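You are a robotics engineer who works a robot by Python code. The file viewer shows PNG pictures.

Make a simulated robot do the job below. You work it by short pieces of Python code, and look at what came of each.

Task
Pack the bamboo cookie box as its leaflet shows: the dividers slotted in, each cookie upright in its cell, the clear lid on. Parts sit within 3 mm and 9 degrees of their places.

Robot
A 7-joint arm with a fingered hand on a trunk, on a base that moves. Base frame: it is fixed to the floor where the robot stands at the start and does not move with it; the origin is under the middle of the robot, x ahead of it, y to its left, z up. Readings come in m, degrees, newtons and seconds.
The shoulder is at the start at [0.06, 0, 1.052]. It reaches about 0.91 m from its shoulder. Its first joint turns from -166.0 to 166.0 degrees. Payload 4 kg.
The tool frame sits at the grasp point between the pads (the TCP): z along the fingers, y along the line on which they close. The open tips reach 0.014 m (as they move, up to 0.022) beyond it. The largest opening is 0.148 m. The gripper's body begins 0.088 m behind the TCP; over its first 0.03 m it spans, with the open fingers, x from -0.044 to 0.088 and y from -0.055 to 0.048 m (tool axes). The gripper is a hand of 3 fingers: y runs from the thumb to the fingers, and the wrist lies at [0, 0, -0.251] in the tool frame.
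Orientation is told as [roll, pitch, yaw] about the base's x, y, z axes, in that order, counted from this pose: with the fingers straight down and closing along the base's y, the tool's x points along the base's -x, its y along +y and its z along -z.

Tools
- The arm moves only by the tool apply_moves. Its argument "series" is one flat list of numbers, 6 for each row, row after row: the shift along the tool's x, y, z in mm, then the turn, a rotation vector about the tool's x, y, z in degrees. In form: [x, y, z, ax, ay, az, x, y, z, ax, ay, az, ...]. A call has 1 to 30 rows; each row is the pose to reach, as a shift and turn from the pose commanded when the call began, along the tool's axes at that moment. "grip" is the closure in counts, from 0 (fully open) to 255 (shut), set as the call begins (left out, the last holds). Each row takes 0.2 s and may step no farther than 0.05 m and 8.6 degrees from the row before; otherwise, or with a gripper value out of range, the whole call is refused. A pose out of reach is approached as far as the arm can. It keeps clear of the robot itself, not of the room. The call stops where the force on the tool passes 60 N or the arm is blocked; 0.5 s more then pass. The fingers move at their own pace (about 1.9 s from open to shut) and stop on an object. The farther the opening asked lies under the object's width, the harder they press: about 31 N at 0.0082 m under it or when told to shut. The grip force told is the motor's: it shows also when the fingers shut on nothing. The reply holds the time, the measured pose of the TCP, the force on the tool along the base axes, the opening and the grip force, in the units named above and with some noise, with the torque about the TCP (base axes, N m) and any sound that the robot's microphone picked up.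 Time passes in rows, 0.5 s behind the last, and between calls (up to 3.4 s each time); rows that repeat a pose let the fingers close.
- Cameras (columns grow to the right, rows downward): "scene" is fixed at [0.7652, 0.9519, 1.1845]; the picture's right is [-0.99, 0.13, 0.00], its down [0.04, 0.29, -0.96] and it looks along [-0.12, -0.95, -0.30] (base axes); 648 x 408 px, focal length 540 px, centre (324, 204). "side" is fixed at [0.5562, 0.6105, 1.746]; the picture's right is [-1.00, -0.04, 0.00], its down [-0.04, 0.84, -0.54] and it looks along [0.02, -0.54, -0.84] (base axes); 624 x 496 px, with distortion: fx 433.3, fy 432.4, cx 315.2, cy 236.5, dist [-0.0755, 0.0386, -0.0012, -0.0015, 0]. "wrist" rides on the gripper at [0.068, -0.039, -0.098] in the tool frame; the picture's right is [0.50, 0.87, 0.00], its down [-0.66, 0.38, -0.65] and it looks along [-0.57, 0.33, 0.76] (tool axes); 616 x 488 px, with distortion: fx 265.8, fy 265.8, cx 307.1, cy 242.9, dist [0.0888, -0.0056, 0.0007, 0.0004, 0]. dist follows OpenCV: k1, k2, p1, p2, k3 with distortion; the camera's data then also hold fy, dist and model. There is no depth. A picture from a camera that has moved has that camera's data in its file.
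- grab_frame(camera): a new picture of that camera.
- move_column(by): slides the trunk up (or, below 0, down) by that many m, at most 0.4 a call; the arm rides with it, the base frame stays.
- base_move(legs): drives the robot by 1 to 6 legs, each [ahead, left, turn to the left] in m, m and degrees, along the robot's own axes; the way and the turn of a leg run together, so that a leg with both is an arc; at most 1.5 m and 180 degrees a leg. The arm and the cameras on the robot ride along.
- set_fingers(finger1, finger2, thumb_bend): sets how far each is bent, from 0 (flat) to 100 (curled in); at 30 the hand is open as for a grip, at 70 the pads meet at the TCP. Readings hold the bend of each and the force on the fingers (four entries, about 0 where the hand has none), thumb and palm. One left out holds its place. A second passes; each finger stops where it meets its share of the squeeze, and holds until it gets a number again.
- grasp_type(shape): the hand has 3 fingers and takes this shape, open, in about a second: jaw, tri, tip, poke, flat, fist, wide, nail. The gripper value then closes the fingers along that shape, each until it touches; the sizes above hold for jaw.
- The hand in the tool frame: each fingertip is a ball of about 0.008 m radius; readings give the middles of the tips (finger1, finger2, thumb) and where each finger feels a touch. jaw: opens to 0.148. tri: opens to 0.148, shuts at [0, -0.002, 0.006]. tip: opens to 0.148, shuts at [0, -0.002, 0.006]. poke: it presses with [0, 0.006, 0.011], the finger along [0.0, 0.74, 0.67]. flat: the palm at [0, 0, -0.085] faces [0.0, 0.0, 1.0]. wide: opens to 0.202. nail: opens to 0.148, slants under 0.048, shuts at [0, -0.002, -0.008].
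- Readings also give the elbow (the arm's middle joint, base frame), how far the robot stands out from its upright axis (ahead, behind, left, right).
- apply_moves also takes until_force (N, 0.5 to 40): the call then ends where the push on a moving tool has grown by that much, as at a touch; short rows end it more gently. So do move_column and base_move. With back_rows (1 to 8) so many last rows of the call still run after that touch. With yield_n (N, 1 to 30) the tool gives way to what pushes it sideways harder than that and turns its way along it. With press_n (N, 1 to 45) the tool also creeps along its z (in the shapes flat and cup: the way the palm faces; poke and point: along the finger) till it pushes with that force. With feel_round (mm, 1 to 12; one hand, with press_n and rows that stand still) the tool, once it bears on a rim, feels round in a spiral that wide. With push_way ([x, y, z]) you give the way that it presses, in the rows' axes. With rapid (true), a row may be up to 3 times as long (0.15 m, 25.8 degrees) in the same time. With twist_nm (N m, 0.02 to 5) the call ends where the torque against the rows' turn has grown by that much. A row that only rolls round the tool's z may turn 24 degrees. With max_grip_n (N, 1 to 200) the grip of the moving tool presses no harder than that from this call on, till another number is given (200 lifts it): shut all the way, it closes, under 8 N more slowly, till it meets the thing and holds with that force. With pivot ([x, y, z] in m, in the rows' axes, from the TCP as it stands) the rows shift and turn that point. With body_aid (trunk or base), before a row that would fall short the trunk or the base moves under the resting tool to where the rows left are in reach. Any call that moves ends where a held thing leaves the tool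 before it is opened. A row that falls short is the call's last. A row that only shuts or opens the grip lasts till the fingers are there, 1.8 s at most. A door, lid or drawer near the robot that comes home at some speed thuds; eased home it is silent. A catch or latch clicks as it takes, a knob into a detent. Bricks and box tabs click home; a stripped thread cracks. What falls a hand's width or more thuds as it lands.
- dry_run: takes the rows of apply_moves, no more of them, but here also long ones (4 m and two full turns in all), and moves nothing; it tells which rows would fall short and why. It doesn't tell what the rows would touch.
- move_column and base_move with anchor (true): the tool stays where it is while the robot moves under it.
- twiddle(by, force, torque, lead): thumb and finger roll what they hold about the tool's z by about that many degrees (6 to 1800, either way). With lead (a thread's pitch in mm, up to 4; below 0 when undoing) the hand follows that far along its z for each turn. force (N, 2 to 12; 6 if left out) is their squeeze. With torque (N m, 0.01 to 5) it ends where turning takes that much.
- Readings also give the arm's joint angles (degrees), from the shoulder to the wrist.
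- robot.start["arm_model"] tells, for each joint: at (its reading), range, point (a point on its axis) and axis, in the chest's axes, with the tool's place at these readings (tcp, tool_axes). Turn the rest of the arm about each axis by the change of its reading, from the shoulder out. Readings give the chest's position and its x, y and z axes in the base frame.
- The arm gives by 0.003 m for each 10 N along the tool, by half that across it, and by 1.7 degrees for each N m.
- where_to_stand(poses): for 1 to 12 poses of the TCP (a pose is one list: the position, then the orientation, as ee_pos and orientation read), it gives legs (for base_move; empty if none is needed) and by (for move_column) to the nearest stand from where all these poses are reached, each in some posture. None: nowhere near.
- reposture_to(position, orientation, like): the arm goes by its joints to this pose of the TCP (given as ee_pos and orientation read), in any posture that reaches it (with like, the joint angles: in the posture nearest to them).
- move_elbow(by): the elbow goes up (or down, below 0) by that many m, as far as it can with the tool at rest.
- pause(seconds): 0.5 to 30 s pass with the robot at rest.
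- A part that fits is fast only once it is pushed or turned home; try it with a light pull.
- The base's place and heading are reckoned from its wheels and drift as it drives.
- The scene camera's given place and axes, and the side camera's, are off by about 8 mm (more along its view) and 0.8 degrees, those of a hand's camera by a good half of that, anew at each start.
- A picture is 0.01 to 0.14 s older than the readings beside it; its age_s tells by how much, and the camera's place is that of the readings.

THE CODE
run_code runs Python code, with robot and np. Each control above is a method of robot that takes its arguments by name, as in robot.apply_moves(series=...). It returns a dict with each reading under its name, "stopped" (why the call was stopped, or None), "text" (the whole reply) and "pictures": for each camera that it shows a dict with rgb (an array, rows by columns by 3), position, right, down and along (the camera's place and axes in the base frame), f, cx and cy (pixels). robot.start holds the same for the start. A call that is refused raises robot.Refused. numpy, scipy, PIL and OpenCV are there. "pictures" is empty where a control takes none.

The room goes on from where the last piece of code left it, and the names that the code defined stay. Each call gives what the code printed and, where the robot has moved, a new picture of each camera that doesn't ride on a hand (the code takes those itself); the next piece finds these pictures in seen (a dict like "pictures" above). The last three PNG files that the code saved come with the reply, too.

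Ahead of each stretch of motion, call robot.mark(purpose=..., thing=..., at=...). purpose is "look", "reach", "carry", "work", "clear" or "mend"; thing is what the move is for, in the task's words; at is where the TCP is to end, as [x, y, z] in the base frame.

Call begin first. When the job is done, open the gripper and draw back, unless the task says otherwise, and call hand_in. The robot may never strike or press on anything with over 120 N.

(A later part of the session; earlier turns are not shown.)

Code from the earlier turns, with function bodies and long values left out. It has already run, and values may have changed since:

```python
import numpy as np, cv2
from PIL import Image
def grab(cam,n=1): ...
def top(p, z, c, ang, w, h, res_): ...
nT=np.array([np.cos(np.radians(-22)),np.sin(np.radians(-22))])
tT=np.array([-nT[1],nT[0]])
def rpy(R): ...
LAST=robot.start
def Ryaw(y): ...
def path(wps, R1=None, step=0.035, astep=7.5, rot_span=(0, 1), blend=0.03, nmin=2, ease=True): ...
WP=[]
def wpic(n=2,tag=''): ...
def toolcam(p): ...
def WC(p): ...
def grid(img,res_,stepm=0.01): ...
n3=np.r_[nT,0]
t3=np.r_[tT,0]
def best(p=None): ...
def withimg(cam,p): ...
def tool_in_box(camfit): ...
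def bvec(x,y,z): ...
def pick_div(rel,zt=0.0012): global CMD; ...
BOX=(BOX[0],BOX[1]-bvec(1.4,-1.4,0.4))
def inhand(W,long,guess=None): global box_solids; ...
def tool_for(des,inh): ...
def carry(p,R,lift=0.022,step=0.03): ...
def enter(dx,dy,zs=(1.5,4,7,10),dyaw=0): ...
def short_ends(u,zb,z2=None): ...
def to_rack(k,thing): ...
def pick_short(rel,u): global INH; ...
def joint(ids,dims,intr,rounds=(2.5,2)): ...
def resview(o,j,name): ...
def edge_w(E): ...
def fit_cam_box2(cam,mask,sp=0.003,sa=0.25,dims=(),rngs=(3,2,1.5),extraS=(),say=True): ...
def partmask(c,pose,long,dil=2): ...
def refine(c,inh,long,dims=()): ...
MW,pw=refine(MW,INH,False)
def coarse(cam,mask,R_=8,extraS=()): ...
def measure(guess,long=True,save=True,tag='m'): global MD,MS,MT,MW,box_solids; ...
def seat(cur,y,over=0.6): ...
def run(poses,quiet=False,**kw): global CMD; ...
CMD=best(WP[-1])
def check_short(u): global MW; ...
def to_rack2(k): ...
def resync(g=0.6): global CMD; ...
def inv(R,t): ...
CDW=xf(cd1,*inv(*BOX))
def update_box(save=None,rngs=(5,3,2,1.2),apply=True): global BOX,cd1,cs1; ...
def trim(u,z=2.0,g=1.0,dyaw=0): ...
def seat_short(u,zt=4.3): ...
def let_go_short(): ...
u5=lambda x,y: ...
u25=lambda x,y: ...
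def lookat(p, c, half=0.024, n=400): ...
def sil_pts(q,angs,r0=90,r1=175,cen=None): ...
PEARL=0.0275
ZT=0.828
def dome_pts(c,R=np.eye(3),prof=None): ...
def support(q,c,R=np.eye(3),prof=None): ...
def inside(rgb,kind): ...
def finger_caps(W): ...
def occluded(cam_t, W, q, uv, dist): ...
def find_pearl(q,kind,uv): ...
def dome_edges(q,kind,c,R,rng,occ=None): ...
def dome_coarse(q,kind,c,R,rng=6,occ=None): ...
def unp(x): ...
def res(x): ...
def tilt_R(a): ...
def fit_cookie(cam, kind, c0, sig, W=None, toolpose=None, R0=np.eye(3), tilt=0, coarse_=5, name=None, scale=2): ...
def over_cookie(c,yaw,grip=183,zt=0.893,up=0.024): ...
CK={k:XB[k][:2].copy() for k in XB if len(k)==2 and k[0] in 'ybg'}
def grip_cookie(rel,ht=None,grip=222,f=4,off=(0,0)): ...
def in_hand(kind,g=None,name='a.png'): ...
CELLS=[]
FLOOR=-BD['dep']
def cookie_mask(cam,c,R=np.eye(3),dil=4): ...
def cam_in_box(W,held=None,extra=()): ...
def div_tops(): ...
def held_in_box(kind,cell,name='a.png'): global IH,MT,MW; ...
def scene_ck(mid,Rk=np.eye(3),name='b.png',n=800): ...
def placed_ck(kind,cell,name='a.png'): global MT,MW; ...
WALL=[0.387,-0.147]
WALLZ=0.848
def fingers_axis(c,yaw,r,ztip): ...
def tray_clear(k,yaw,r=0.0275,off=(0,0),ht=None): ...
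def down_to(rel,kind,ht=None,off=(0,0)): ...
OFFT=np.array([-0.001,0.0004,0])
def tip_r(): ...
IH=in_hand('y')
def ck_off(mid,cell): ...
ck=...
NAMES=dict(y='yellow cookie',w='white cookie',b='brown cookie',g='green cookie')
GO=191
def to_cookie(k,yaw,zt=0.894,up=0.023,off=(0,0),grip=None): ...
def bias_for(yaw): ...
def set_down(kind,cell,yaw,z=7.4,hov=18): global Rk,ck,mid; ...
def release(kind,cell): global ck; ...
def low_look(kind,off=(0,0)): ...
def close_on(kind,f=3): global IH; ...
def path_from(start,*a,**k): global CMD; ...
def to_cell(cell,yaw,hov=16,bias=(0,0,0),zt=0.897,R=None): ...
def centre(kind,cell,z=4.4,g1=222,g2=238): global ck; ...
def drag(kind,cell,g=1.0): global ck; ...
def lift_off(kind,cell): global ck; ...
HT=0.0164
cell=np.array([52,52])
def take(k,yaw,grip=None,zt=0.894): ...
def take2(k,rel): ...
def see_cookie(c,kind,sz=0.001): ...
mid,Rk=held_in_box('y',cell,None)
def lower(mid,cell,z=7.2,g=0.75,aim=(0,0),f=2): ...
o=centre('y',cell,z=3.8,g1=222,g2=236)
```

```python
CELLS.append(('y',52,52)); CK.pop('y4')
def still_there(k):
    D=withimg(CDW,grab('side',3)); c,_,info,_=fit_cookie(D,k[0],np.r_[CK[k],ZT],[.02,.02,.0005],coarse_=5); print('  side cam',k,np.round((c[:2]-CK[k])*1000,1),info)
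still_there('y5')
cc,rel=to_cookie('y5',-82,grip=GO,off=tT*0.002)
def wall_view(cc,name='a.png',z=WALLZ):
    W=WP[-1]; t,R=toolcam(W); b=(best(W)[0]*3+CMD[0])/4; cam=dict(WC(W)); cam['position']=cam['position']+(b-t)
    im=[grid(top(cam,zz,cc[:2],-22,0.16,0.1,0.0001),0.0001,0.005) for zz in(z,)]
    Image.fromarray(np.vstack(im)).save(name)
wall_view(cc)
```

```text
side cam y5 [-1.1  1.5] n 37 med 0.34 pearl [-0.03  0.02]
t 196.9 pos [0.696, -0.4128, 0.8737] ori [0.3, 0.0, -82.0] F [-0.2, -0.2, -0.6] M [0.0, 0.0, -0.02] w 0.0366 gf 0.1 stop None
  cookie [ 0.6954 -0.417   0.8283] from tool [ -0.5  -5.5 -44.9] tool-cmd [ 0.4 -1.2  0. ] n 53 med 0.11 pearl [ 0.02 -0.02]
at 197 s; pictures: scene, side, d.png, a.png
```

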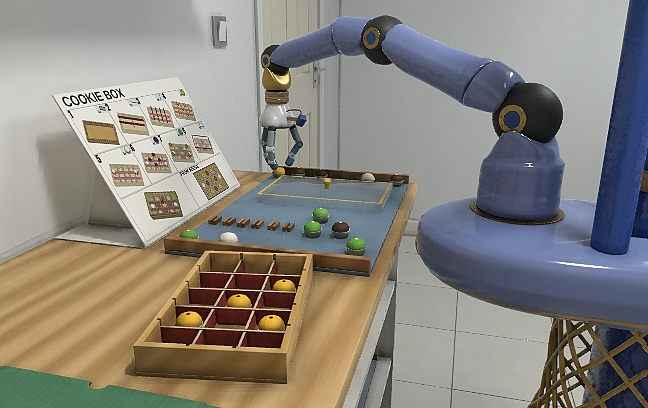

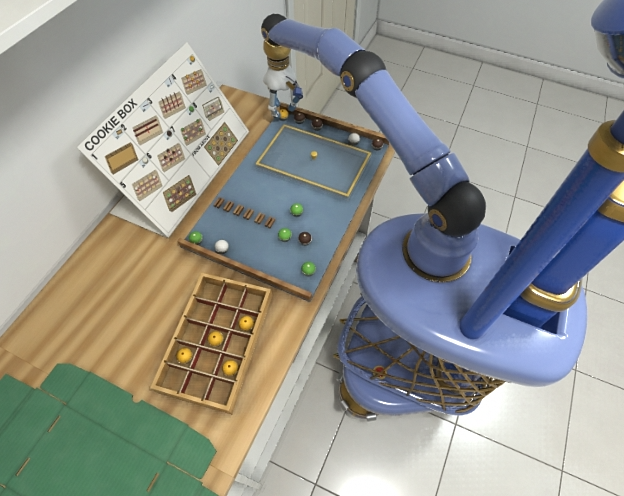

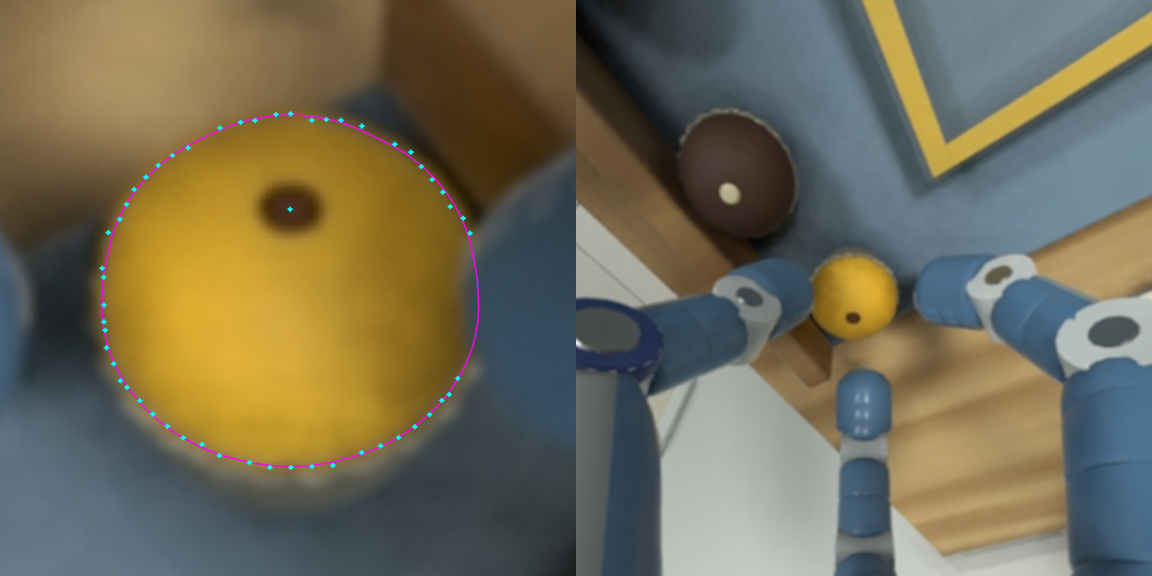

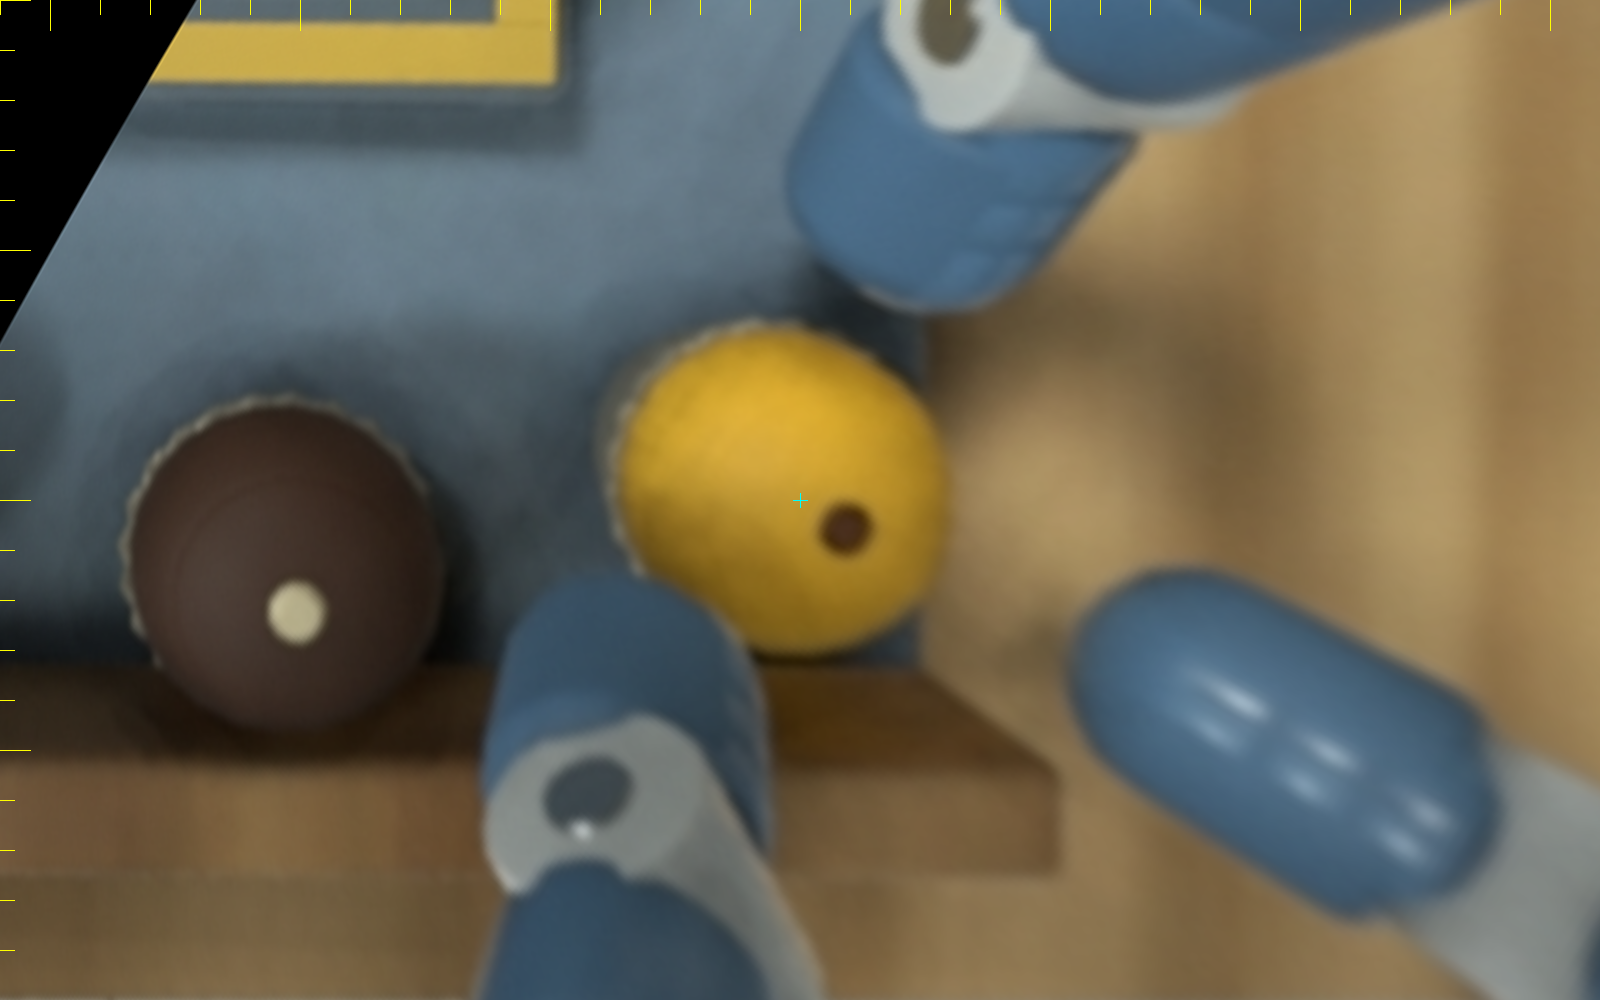

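```python
def refit(keys):
    W=WP[-1]; t,R=toolcam(W); b=(best(W)[0]*3+CMD[0])/4; cam=dict(WC(W)); cam['position']=cam['position']+(b-t)
    for k in keys:
        c,_,info,_=fit_cookie(cam,k[0],np.r_[CK[k],ZT],[.02,.02,.0007],W,(b,R),coarse_=6); print(k,np.round((c[:2]-CK[k])*1000,1),info); CK[k]=c[:2]
refit(['y5','b4']); WALL[1]=CK['y5']@tT-0.0265; print(WALL,CK['b4']@tT-WALL[1])
def best_fit(k,yaws,r=0.0263,R_=1.5):
    out=[]
    for y in yaws:
        for dn in np.arange(-R_,R_+.1,0.5):
            for ds in np.arange(-R_,R_+.1,0.5):
                off=(nT*dn+tT*ds)/1000; cl=tray_clear(k,y,r,off)
                a=np.radians(y-90+np.array([0,120,240])); own=np.linalg.norm(off+r*np.c_[np.cos(a),np.sin(a)],axis=1).min()*1000-24.6
                out.append((round(min(cl[0]+0.8,own+0.5),2),y,dn,ds,cl,round(own,1)))
    out.sort(key=lambda o:-o[0]); return out[:4]
for o in best_fit('y5',range(-88,-74,1)): print(o)
```

```text
y5 [ 0.1 -3.8] n 53 med 0.14 pearl [ 0.04 -0.  ]
b4 [ 0.8 -4.5] n 34 med 0.08 pearl [-0.1  -0.01]
[0.387, np.float64(-0.15259234163201285)] 0.018387104628993844
(np.float64(1.5), -81, np.float64(0.5), np.float64(0.5), (np.float64(0.7), 'wall'), np.float64(1.0))
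(np.float64(1.41), -79, np.float64(0.0), np.float64(1.5), (np.float64(0.7), 'wall'), np.float64(0.9))
(np.float64(1.4), -80, np.float64(0.0), np.float64(1.0), (np.float64(0.6), 'b4'), np.float64(1.2))
(np.float64(1.34), -82, np.float64(1.0), np.float64(0.0), (np.float64(0.8), 'wall'), np.float64(0.8))
at 197 s; pictures: none, as the robot has not moved
```

```python
def tight_down(k,rel,dn,ds,yaw,ht=None):
    ht=HT if ht is None else ht; off=(n3*dn+t3*ds)/1000; R=Ryaw(yaw)
    G=CMD[0]+rel-R@OFFT+off+[0,0,ht+0.0058]; w=G.copy(); w[2]+=0.016
    run(path([w,G],R,step=0.009,blend=0.005,rot_span=(0,0.4)),until_force=3)
    r2=low_look(k[0],off); e=r2-CMD[1]@OFFT; print('  cookie from hand centre (n,s)',np.round([e@n3*1000,e@t3*1000],1))
    return LAST['stopped'] is None and max(LAST['finger forces'])<0.5 and np.linalg.norm(e[:2])<0.0022 and abs(-r2[2]-ht-0.0058)<0.0012
ok=tight_down('y5',rel,0.3,0.7,-81)
if ok: ok=close_on('y'); print(ok)
```

```text
t 198.2 pos [0.6955, -0.4147, 0.8503] ori [0.2, -0.1, -81.3] F [0.3, -0.8, 0.1] M [-0.01, -0.01, -0.03] w 0.0366 gf 0.0 stop None
  cookie in tool axes [-1.9 -0.8 23. ] n 59 med 0.10 pearl [-0.05 -0.05] forces [0.0, 0.0, 0.0, 0.1, 0.0, 0.0]
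  cookie from hand centre (n,s) [-0.5 -1.3]
  | ['mean force: [0.01, 0.23, 0.03]', 'touch: [[0.0148, 0.0082, 0.0075], [-0.0126, 0.0077, 0.0074], [0.0006, -0.0175, 0.0078]]']
  closed [22.5 22.5 23.5] [2.4 2.7 2.6] 0.0296 tip z [0.0062 0.0062 0.006 ] [[0.0148, 0.0082, 0.0075], [-0.0126, 0.0077, 0.0074], [0.0006, -0.0175, 0.0078]]
  in hand (base axes) [  0.7  -0.7 -23. ] mid [ 0.6 -0.8 -9. ] tilt [-0.3 -0.3] n 44 med 0.12 pearl [-0.   -0.05]
True
at 199 s; pictures: scene, side, c.png
```

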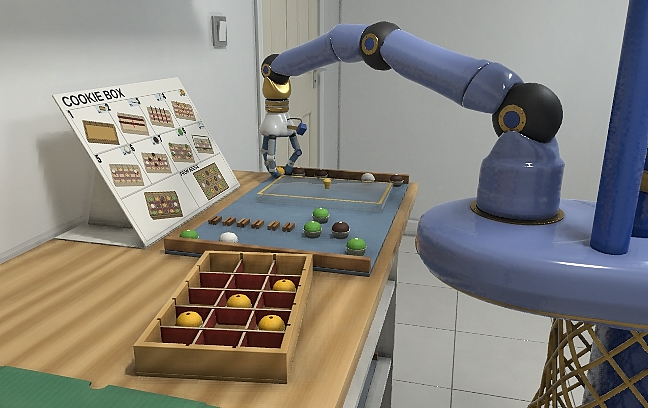

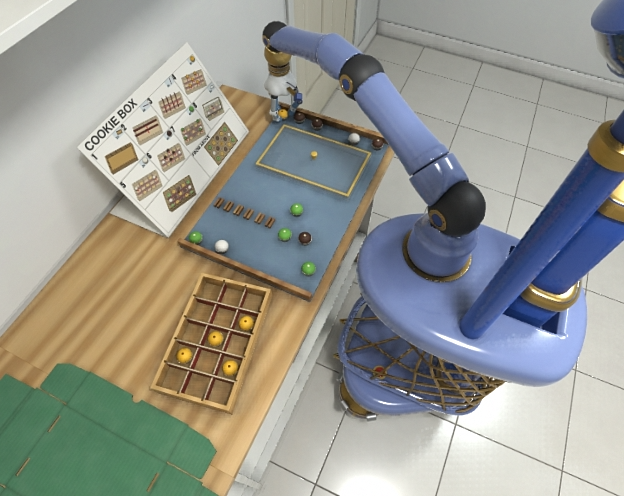

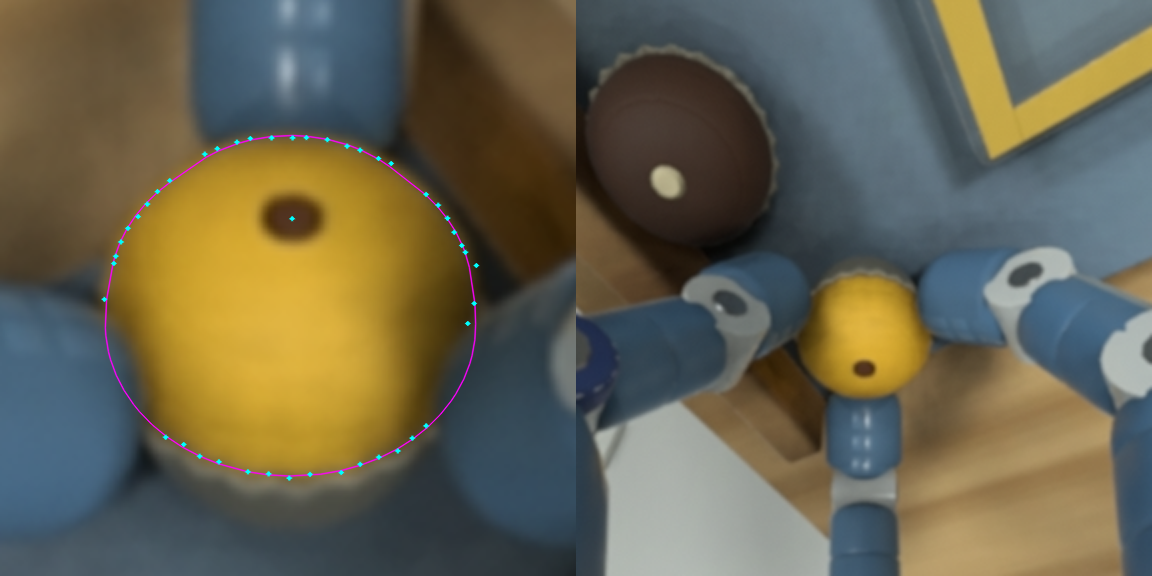

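```python
def to_cell(cell,yaw,hov=16,bias=(0,0,0),zt=0.897,R=None,**kw):
    R=Ryaw(yaw) if R is None else R
    m=R@(IH[1]+IH[0]@[0,0,0.014]); p=BOX[1]+bvec(cell[0],cell[1],hov)-np.r_[m[:2],0]-bvec(*bias)
    a,Ra=CMD; first=[(a+[0,0,z],Ra) for z in(0.003,0.011)]
    w1=a.copy(); w1[2]=zt+0.004; w2=p.copy(); w2[2]=max(zt+0.002,p[2]+0.018); w2[:2]-=(p-a)[:2]*0.015
    L=np.linalg.norm((p-a)[:2])+0.06
    return run(first+path_from(first[-1],[w1,w2,p],R,step=0.042,astep=8,rot_span=(0.03/L,1-0.02/L),blend=0.02),**kw)
def set_down(kind,cell,yaw,z=7.0,hov=18,f=3,f2=2.3):
    global mid,Rk,ck
    robot.mark(purpose='carry',thing=NAMES[kind],at=(BOX[1]+bvec(*cell,z)).tolist())
    to_cell(cell,yaw,hov=max(hov,z+10),bias=bias_for(yaw),max_grip_n=f); assert LAST['stopped'] is None
    mid,Rk=held_in_box(kind,cell,'b.png'); o=ck_off(mid,cell)
    if np.abs(o).max()>6 or np.degrees(np.arccos(Rk[2,2]))>5.5: print('CHECK'); return False
    lower(mid,cell,z,f=f2)
    if LAST['stopped']: print('CHECK'); return False
    mid,Rk=held_in_box(kind,cell,None); o=ck_off(mid,cell); print('  off',np.round(o,1))
    if np.linalg.norm(o)>1.6: print('CHECK'); return False
    return release(kind,cell)
cell=np.array([52,-52]); set_down('y',cell,-102,f=4,f2=2.6)
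```

```text
t 204.5 pos [0.8228, 0.2352, 0.8747] ori [0.0, -0.2, -102.0] F [0.0, 0.1, -0.4] M [-0.03, -0.01, 0.01] w 0.03 gf 4.2 stop None
  | ['touch: [[0.0149, 0.009, 0.0081], [-0.0125, 0.0064, 0.0068], [0.0006, -0.0166, 0.0064]]']
  in hand (base axes) [  0.2  -1.8 -23.8] mid [ 0.4 -1.3 -9.8] tilt [1.  2.1] n 45 med 0.15 pearl [ 0.01 -0.08]
  tool in box [ 52.1 -51.4  16.6] minus cmd [ 0.5 -0.3 -1.4] | cookie off [ 0.8 -0.5] base z -7.2 tilt [0.7 2.2] box n 656 med 0.23
  | ['touch: [[0.0151, 0.0088, 0.008], [-0.0125, 0.0089, 0.007], [0.0008, -0.0158, 0.0068]]']
   [22.5 22.4 21.6] [2.0, 2.4, 0.1, 0.0, 2.3, 0.1] None
  in hand (base axes) [ -0.1  -2.  -24.2] mid [  0.5  -1.6 -10.3] tilt [2.6 2. ] n 43 med 0.13 pearl [ 0.03 -0.07]
  tool in box [ 51.4 -50.7   6.6] minus cmd [ 0.6 -0.3 -1.3] | cookie off [ 0.2 -0.1] base z -17.7 tilt [2.2 2.5] box n 691 med 0.23
  off [ 0.5 -0.5]
  | ['mean force: [-0.13, 0.08, 0.02]']
  open [26.  26.5 26. ] [0.0, 0.0, 0.0, 0.0, 0.0, 0.0]
  placed off [ 0.  -2.9] n 53 med 0.13 pearl [0.05 0.04] | tool [ 51.  -50.    7.8] box n 665 med 0.18
at 206 s; pictures: scene, side, b.png, a.png
```

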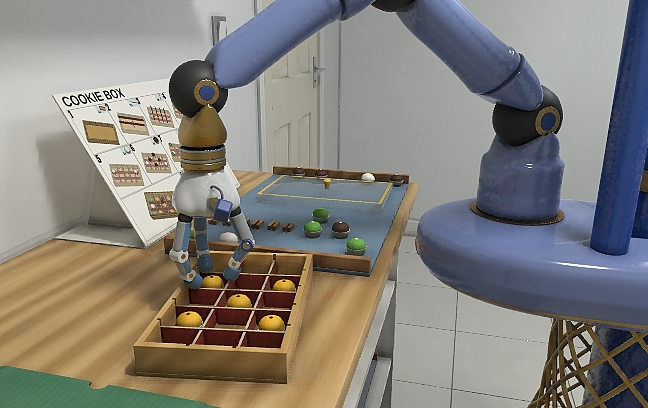

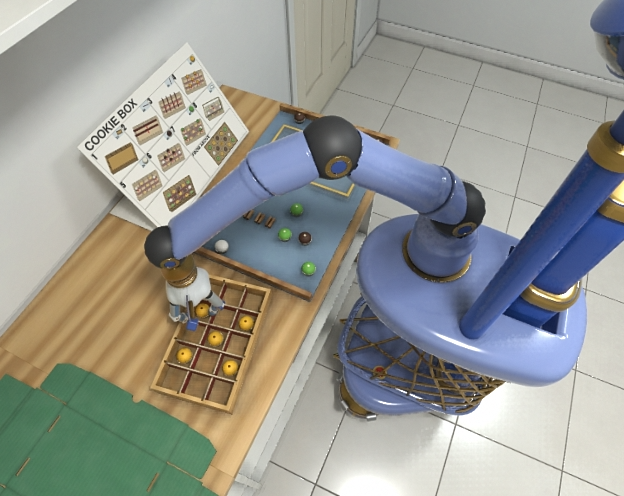

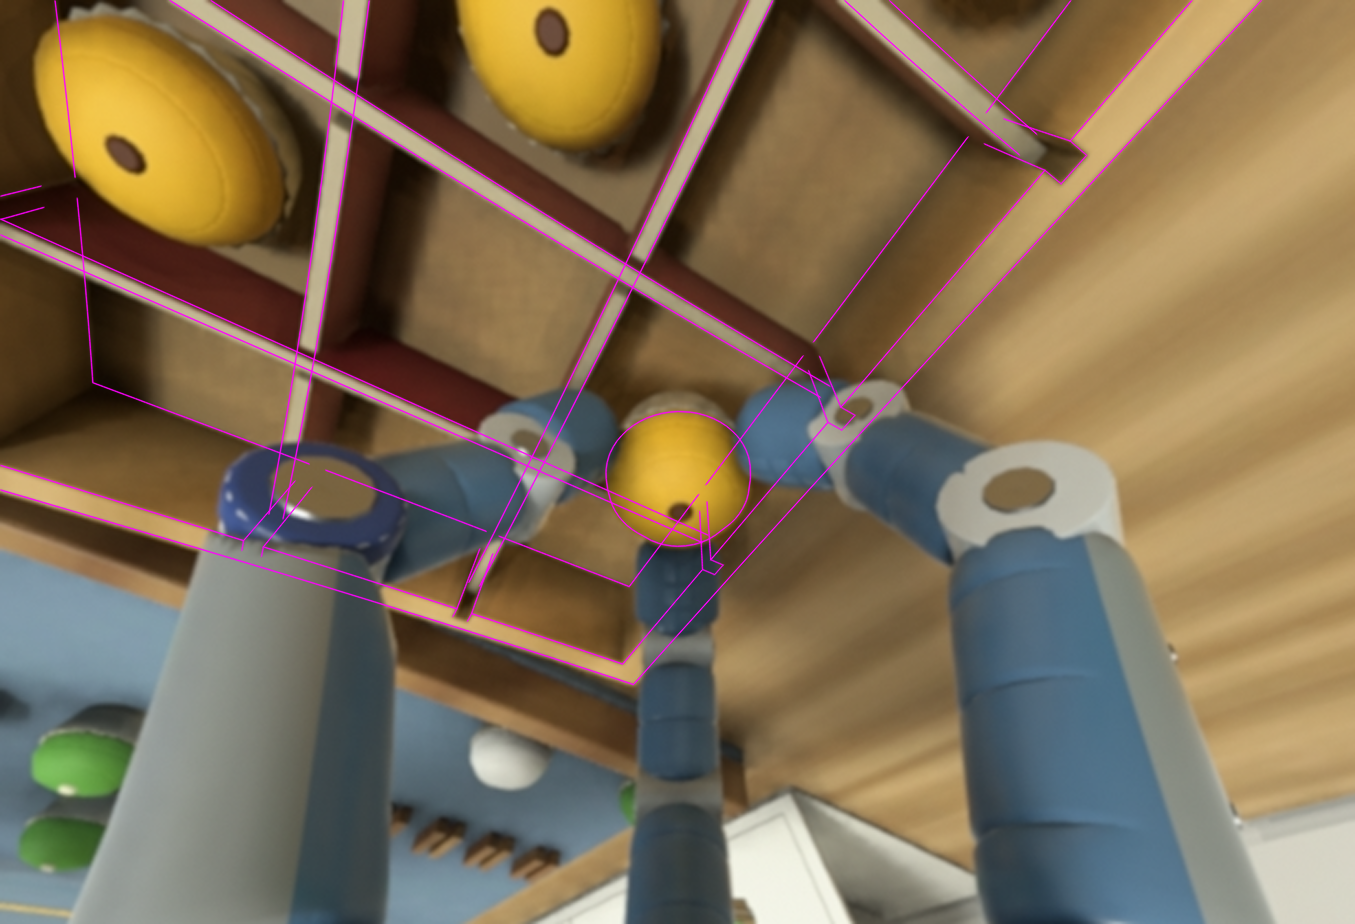

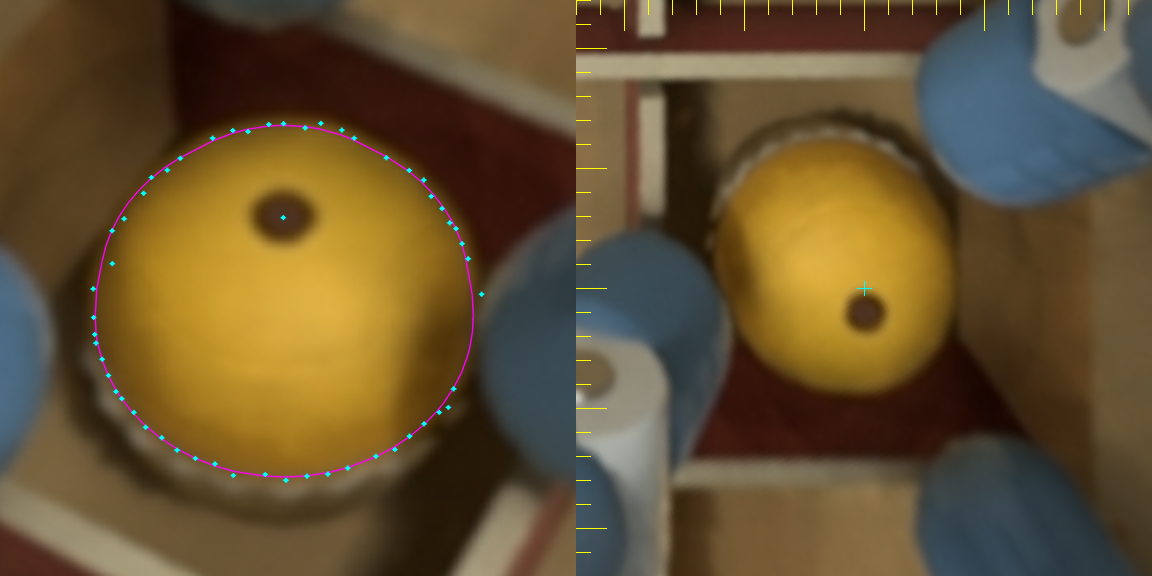

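```python
def pearl_off(kind,cell,name='a.png'):
    # while the fingers cover the dome: top view and the pearl's place
    global MW,MT
    W=wpic(3,'cage'); c,info=cam_in_box(W,None,[(kind,cell[0],cell[1])]); MW,MT=c,tool_in_box(c)
    q=top(c,FLOOR+PEARL,np.array(cell)/1000,0,0.048,0.048,0.048/288); o=None
    if kind!='w':
        uv=find_pearl(dict(rgb=q),kind,(144,144)); o=np.array([uv[0]-144,144-uv[1]])/6
    print('  pearl',None if o is None else np.round(o,1),'tool',np.round(MT[0]*1000,1),info)
    if name: Image.fromarray(grid(top(c,FLOOR+PEARL,np.array(cell)/1000,0,0.072,0.072,0.0001),0.0001,0.003)).save(name)
    return o
def centre(kind,cell,z=4.0,g1=222,g2=236):
    tt,Rt=MT; hc=(tt+Rt@np.array([-0.0018,0.0002,0]))[:2]*1000-cell
    G=CMD[0]+bvec(-hc[0],-hc[1],z-tt[2]*1000); robot.mark(purpose='mend',thing=NAMES[kind],at=G.tolist())
    run(path([G],step=0.003),grip=g1,max_grip_n=2,quiet=True); print('  ',tip_r(),LAST['finger forces'])
    run([CMD]*2,grip=g2,max_grip_n=2,quiet=True); print('  ',tip_r(),LAST['finger forces'])
    return pearl_off(kind,cell,'c.png')
MT=(np.array([51.2,-50.4,7.1])/1000,MT[1])
o=centre('y',cell)
if np.linalg.norm(o)<1.5: lift_off('y',cell)
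```

```text
[16.  16.4 18.8] [0.0, 0.0, 0.0, 0.0, 0.0, 0.1]
  | ['mean force: [0.13, -0.07, 0.37]', 'touch: [[0.0098, 0.0052, 0.0134], [-0.0115, 0.0036, 0.0153], -]']
   [13.5 13.9 12.7] [1.2, 2.0, 0.0, 0.0, 0.2, 0.1]
  pearl [-0.6 -1. ] tool [ 51.8 -50.5   5. ] box n 713 med 0.25
  placed off [-1.4 -1. ] n 48 med 0.19 pearl [ 0.02 -0.14] | tool [ 53.  -50.6  28.6] box n 639 med 0.22
at 209 s; pictures: scene, side, c.png, a.png
```

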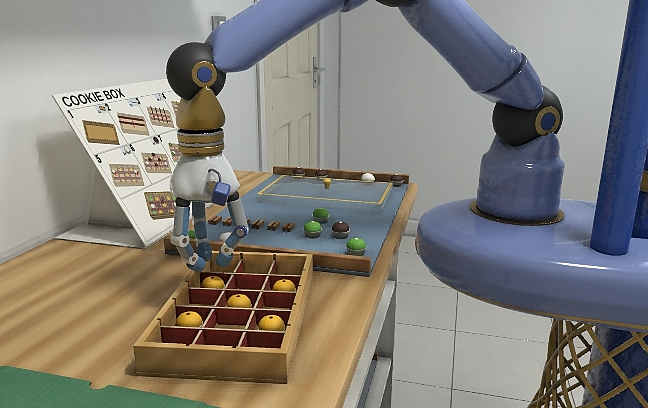

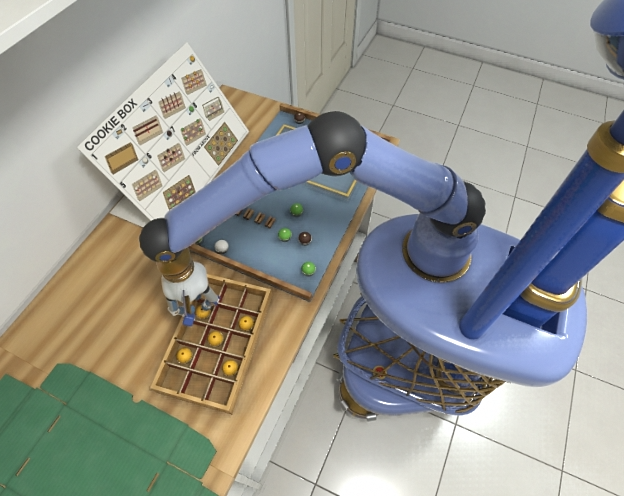

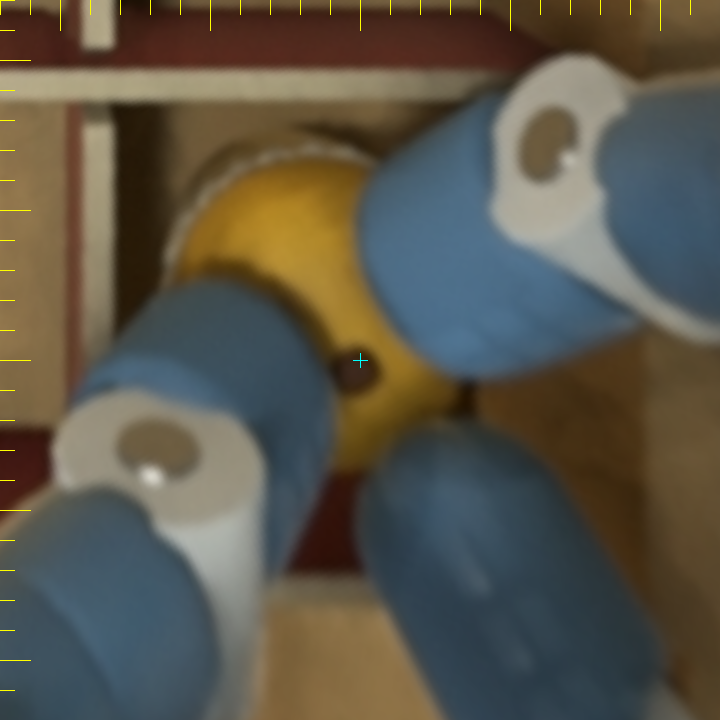

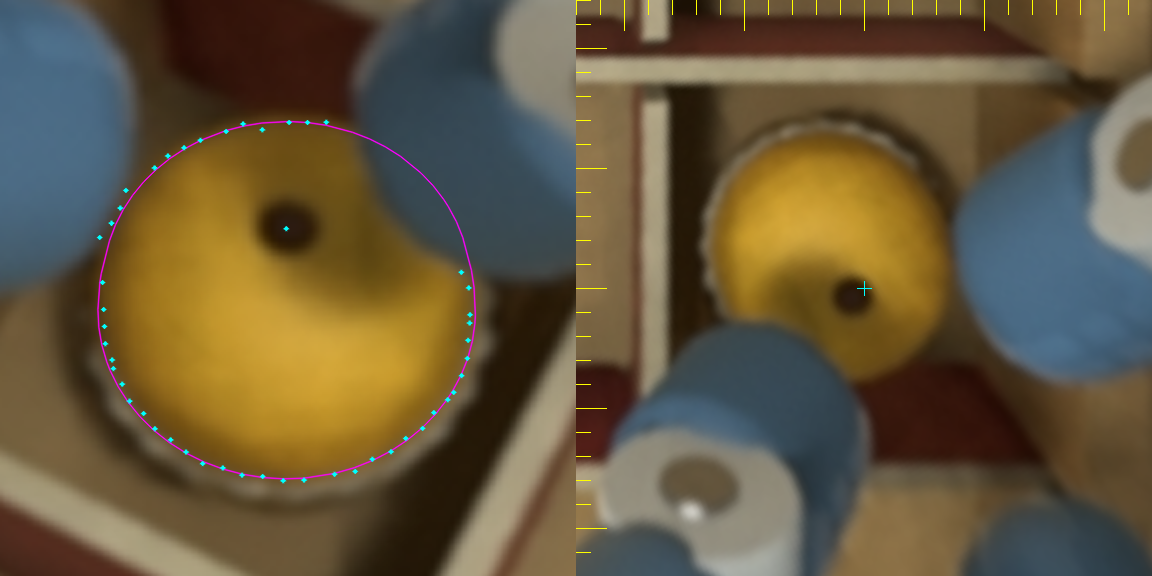

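```python
CELLS.append(('y',52,-52)); CK.pop('y5')
def in_hand(kind,g=None,name='a.png'):
    W=wpic(3,'inh'); t,R=toolcam(W); cam=dict(WC(W)); cam['position']=cam['position']-t
    if kind=='w': g=R@[-0.0016,0.0003,0]+[0,0,ZPICK]; sig=[0.0005,0.0005,0.0005]; tl=1
    else: g=np.array([0,0,-HT-0.0055]); sig=[0.001,0.001,0.003]; tl=5
    c,Rk,info,img=fit_cookie(cam,kind,g,sig,W,(np.zeros(3),R),tilt=tl,coarse_=2.1)
    print('  in hand (tool axes) mid',np.round(R.T@(c+Rk@[0,0,0.014])*1000,1),'base %.1f'%(-c[2]*1000),'tilt',np.round(np.degrees(Rk[:2,2]),1),info)
    if name: Image.fromarray(np.hstack([img,cv2.resize(W['rgb'][50:338,164:452],(576,576),interpolation=cv2.INTER_CUBIC)])).save(name)
    return R.T@Rk,R.T@c
still_there('w1')
cc,rel=to_cookie('w1',-142,grip=GO,off=-tT*0.001)
wall_view(cc)
```

```text
side cam w1 [-0.6 -1.9] n 49 med 0.33
t 211.4 pos [0.8062, 0.0644, 0.8742] ori [0.0, 0.1, -142.0] F [-0.1, 0.1, 0.4] M [-0.02, 0.02, 0.0] w 0.0358 gf 0.1 stop None
  cookie [0.8045 0.0639 0.829 ] from tool [ -1.4  -0.9 -44.7] tool-cmd [ 0.7 -0.6  0.5] n 53 med 0.17
at 211 s; pictures: scene, side, d.png, a.png
```

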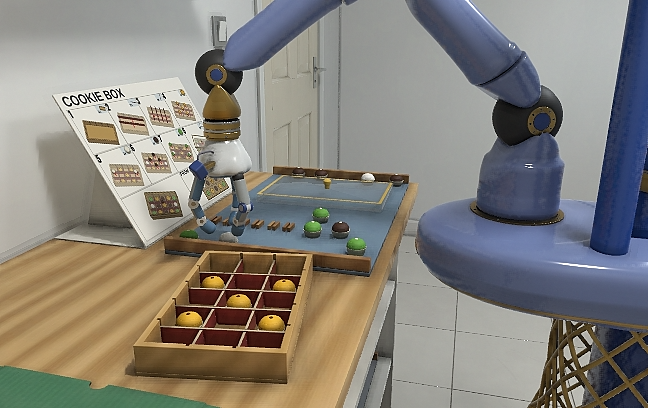

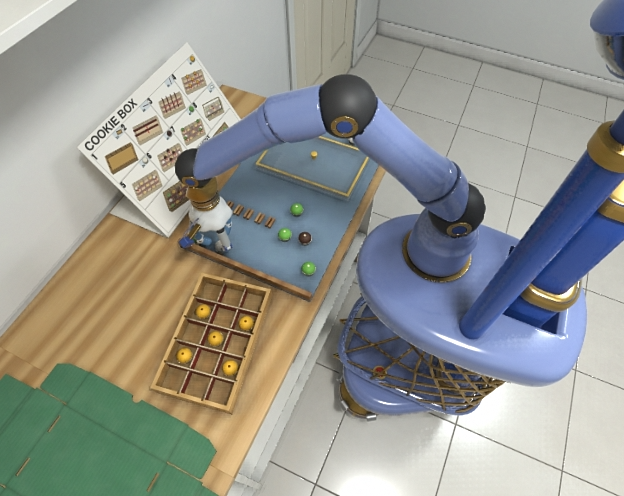

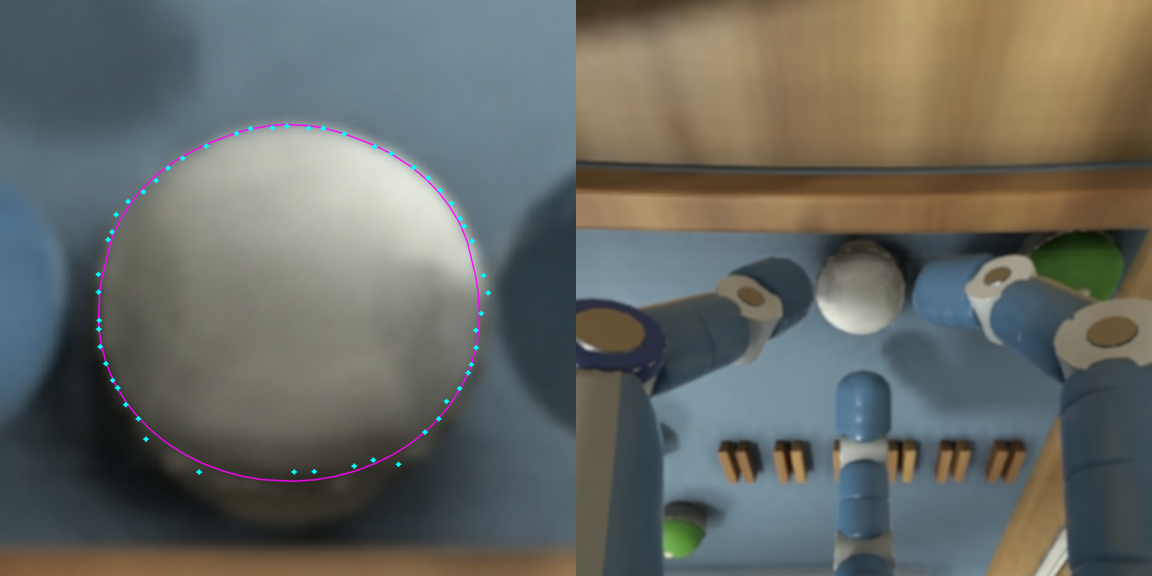

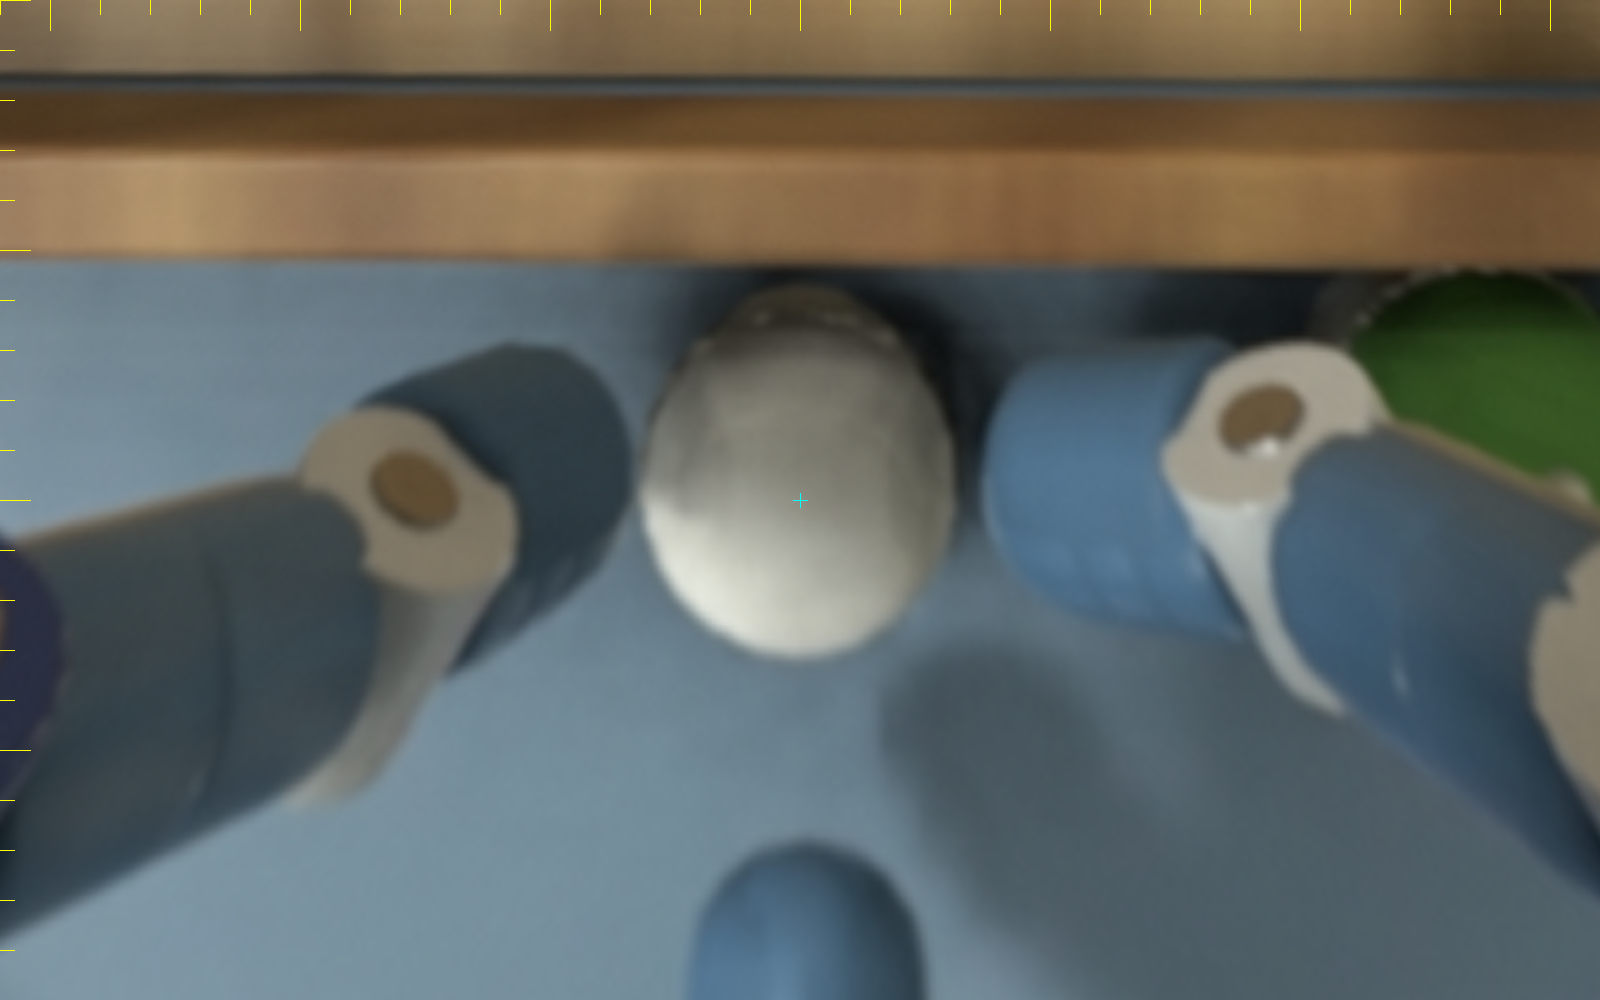

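```python
cc,rel=see_cookie(cc,'w',0.0002)
def low_look(kind,off=(0,0)):
    global ZPICK
    W=wpic(3,'low'); t,R=toolcam(W); b=(best(W)[0]*3+CMD[0])/4; cam=dict(WC(W)); cam['position']=cam['position']+(b-t)
    cc,_,info,img=fit_cookie(cam,kind,[b[0]-off[0],b[1]-off[1],ZT],[0.02,0.02,0.0002 if kind=='w' else 0.0007],W,(b,R),coarse_=4)
    ZPICK=(cc-b)[2]
    print('  cookie in tool axes',np.round(R.T@(cc-b)*1000,1),info,'forces',LAST['finger forces']); return cc-b
ok=tight_down('w1',rel,0,-1.6,-142,ht=0.0162)
if ok: ok=close_on('w'); print(ok)
```

```text
cookie [0.8042 0.0633 0.8281] from tool [ -1.7  -1.5 -45.6] tool-cmd [ 0.7 -0.6  0.5] n 53 med 0.24
t 212.9 pos [0.8041, 0.0618, 0.8506] ori [0.1, 0.1, -141.9] F [-0.2, 0.2, 0.3] M [-0.01, -0.03, 0.0] w 0.0358 gf 0.1 stop None
  cookie in tool axes [-0.  -0.3 21.7] n 48 med 0.14 forces [0.0, 0.1, 0.0, 0.1, 0.0, 0.1]
  cookie from hand centre (n,s) [-0.1  1.3]
  | ['mean force: [0.06, -0.05, 0.01]', 'touch: [[0.0142, 0.0086, 0.0076], [-0.0134, 0.0088, 0.0066], [0.0005, -0.0158, 0.0071]]']
  closed [23.4 22.6 22. ] [2.4 2.2 2.6] 0.0295 tip z [0.0062 0.0061 0.0065] [[0.0142, 0.0086, 0.0076], [-0.0134, 0.0088, 0.0066], [0.0005, -0.0158, 0.0071]]
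  in hand (tool axes) mid [-1.   1.4  7.2] base 21.2 tilt [ 0.5 -0.2] n 39 med 0.17
True
at 214 s; pictures: scene, side, d.png, c.png
```

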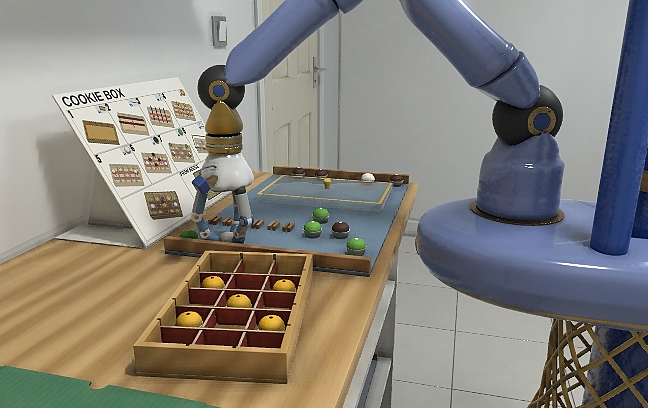

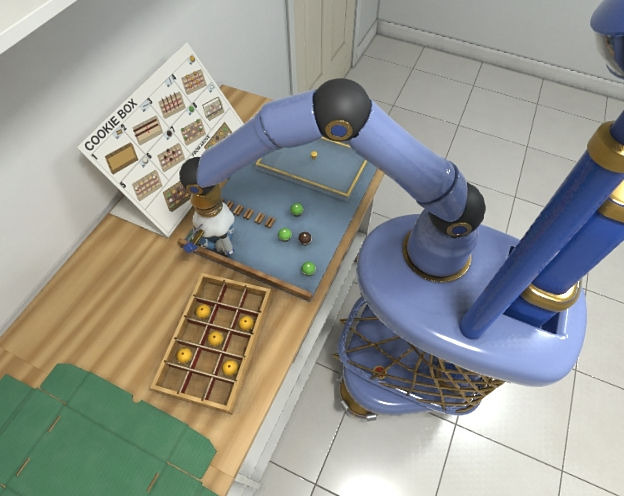

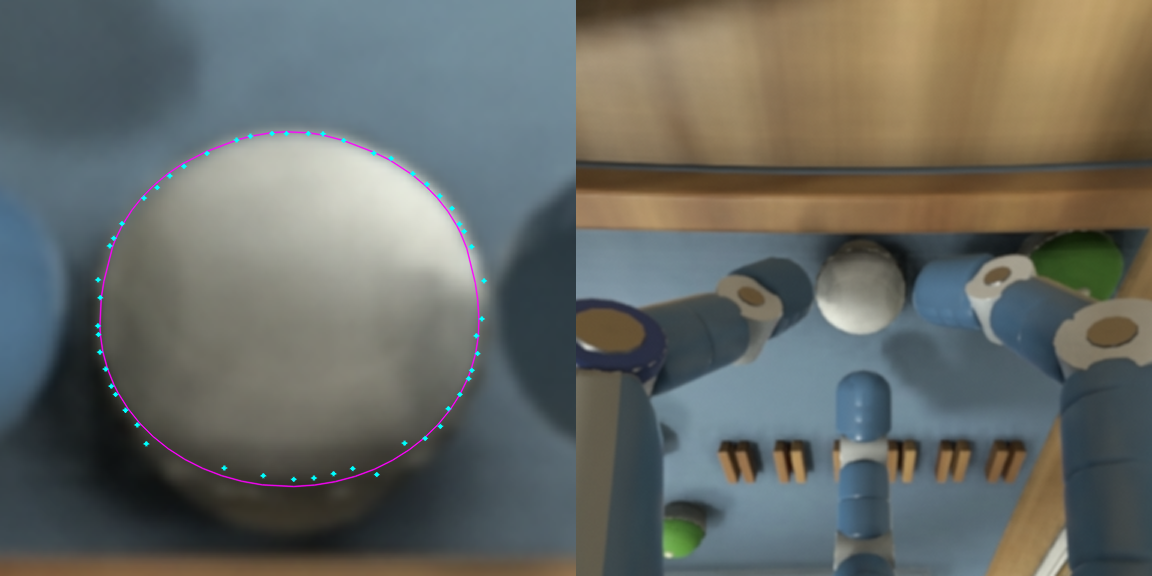

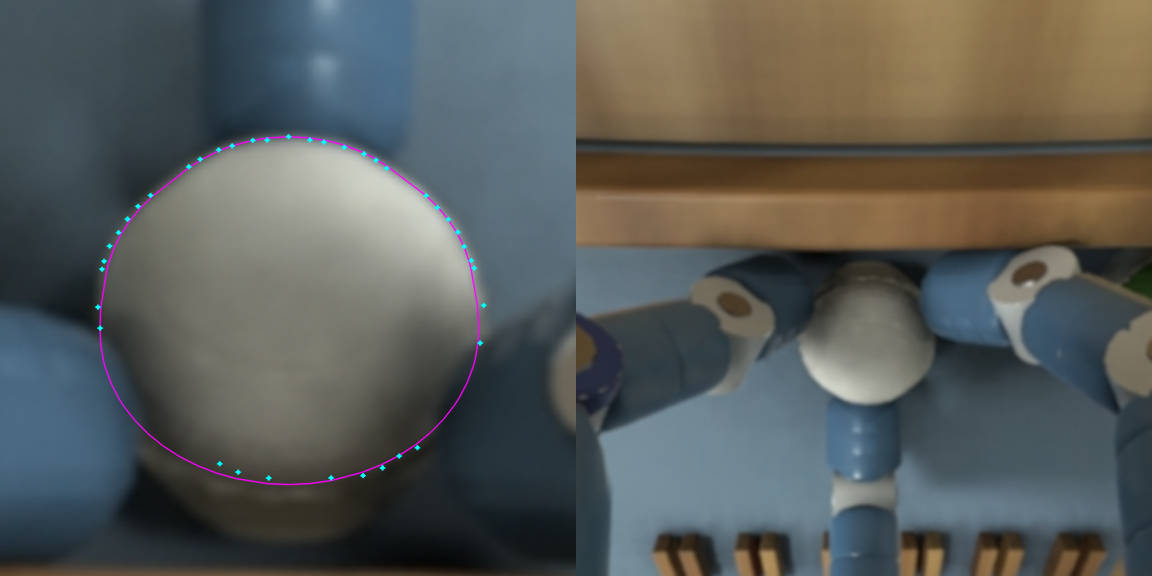

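```python
cell=np.array([0,104]); 
if set_down('w',cell,-132): _=scene_ck(ck+[0,0,0.014],name='c.png')
```

```text
t 217.2 pos [0.8052, 0.4007, 0.8745] ori [-0.3, 0.2, -132.2] F [0.5, 0.6, -0.6] M [-0.02, 0.01, 0.01] w 0.0299 gf 3.7 stop None
  | ['touch: [[0.0152, 0.0102, 0.0069], [-0.0139, 0.0095, 0.0071], [-0.0002, -0.0148, 0.0073]]']
  in hand (tool axes) mid [-0.9  1.4  7. ] base 21.0 tilt [1.1 0.2] n 45 med 0.12
  tool in box [  1.9 106.7  16.3] minus cmd [ 2.6  1.2 -1.7] | cookie off [2.6 1.3] base z -4.7 tilt [1.  0.5] box n 840 med 0.25
  | ['touch: [[0.015, 0.009, 0.0085], [-0.014, 0.0088, 0.0066], [0.0003, -0.0157, 0.0066]]']
   [23.4 22.6 22. ] [1.9, 1.9, 0.0, 0.1, 1.7, 0.0] None
  in hand (tool axes) mid [-0.6  1.2  7. ] base 21.0 tilt [1.  0.6] n 44 med 0.16
  tool in box [ -0.4 105.8   7.5] minus cmd [ 2.4  0.8 -0.5] | cookie off [0.4 0.7] base z -13.6 tilt [0.9 0.8] box n 836 med 0.25
  off [0.4 0.2]
  | ['mean force: [-0.19, 0.06, 0.12]']
  open [27.1 26.7 25.9] [0.0, 0.1, 0.0, 0.1, 0.0, 0.0]
  placed off [-2.  -3.8] n 48 med 0.29 | tool [ -0.3 105.6   7.7] box n 813 med 0.26
at 219 s; pictures: scene, side, b.png, a.png, c.png
```

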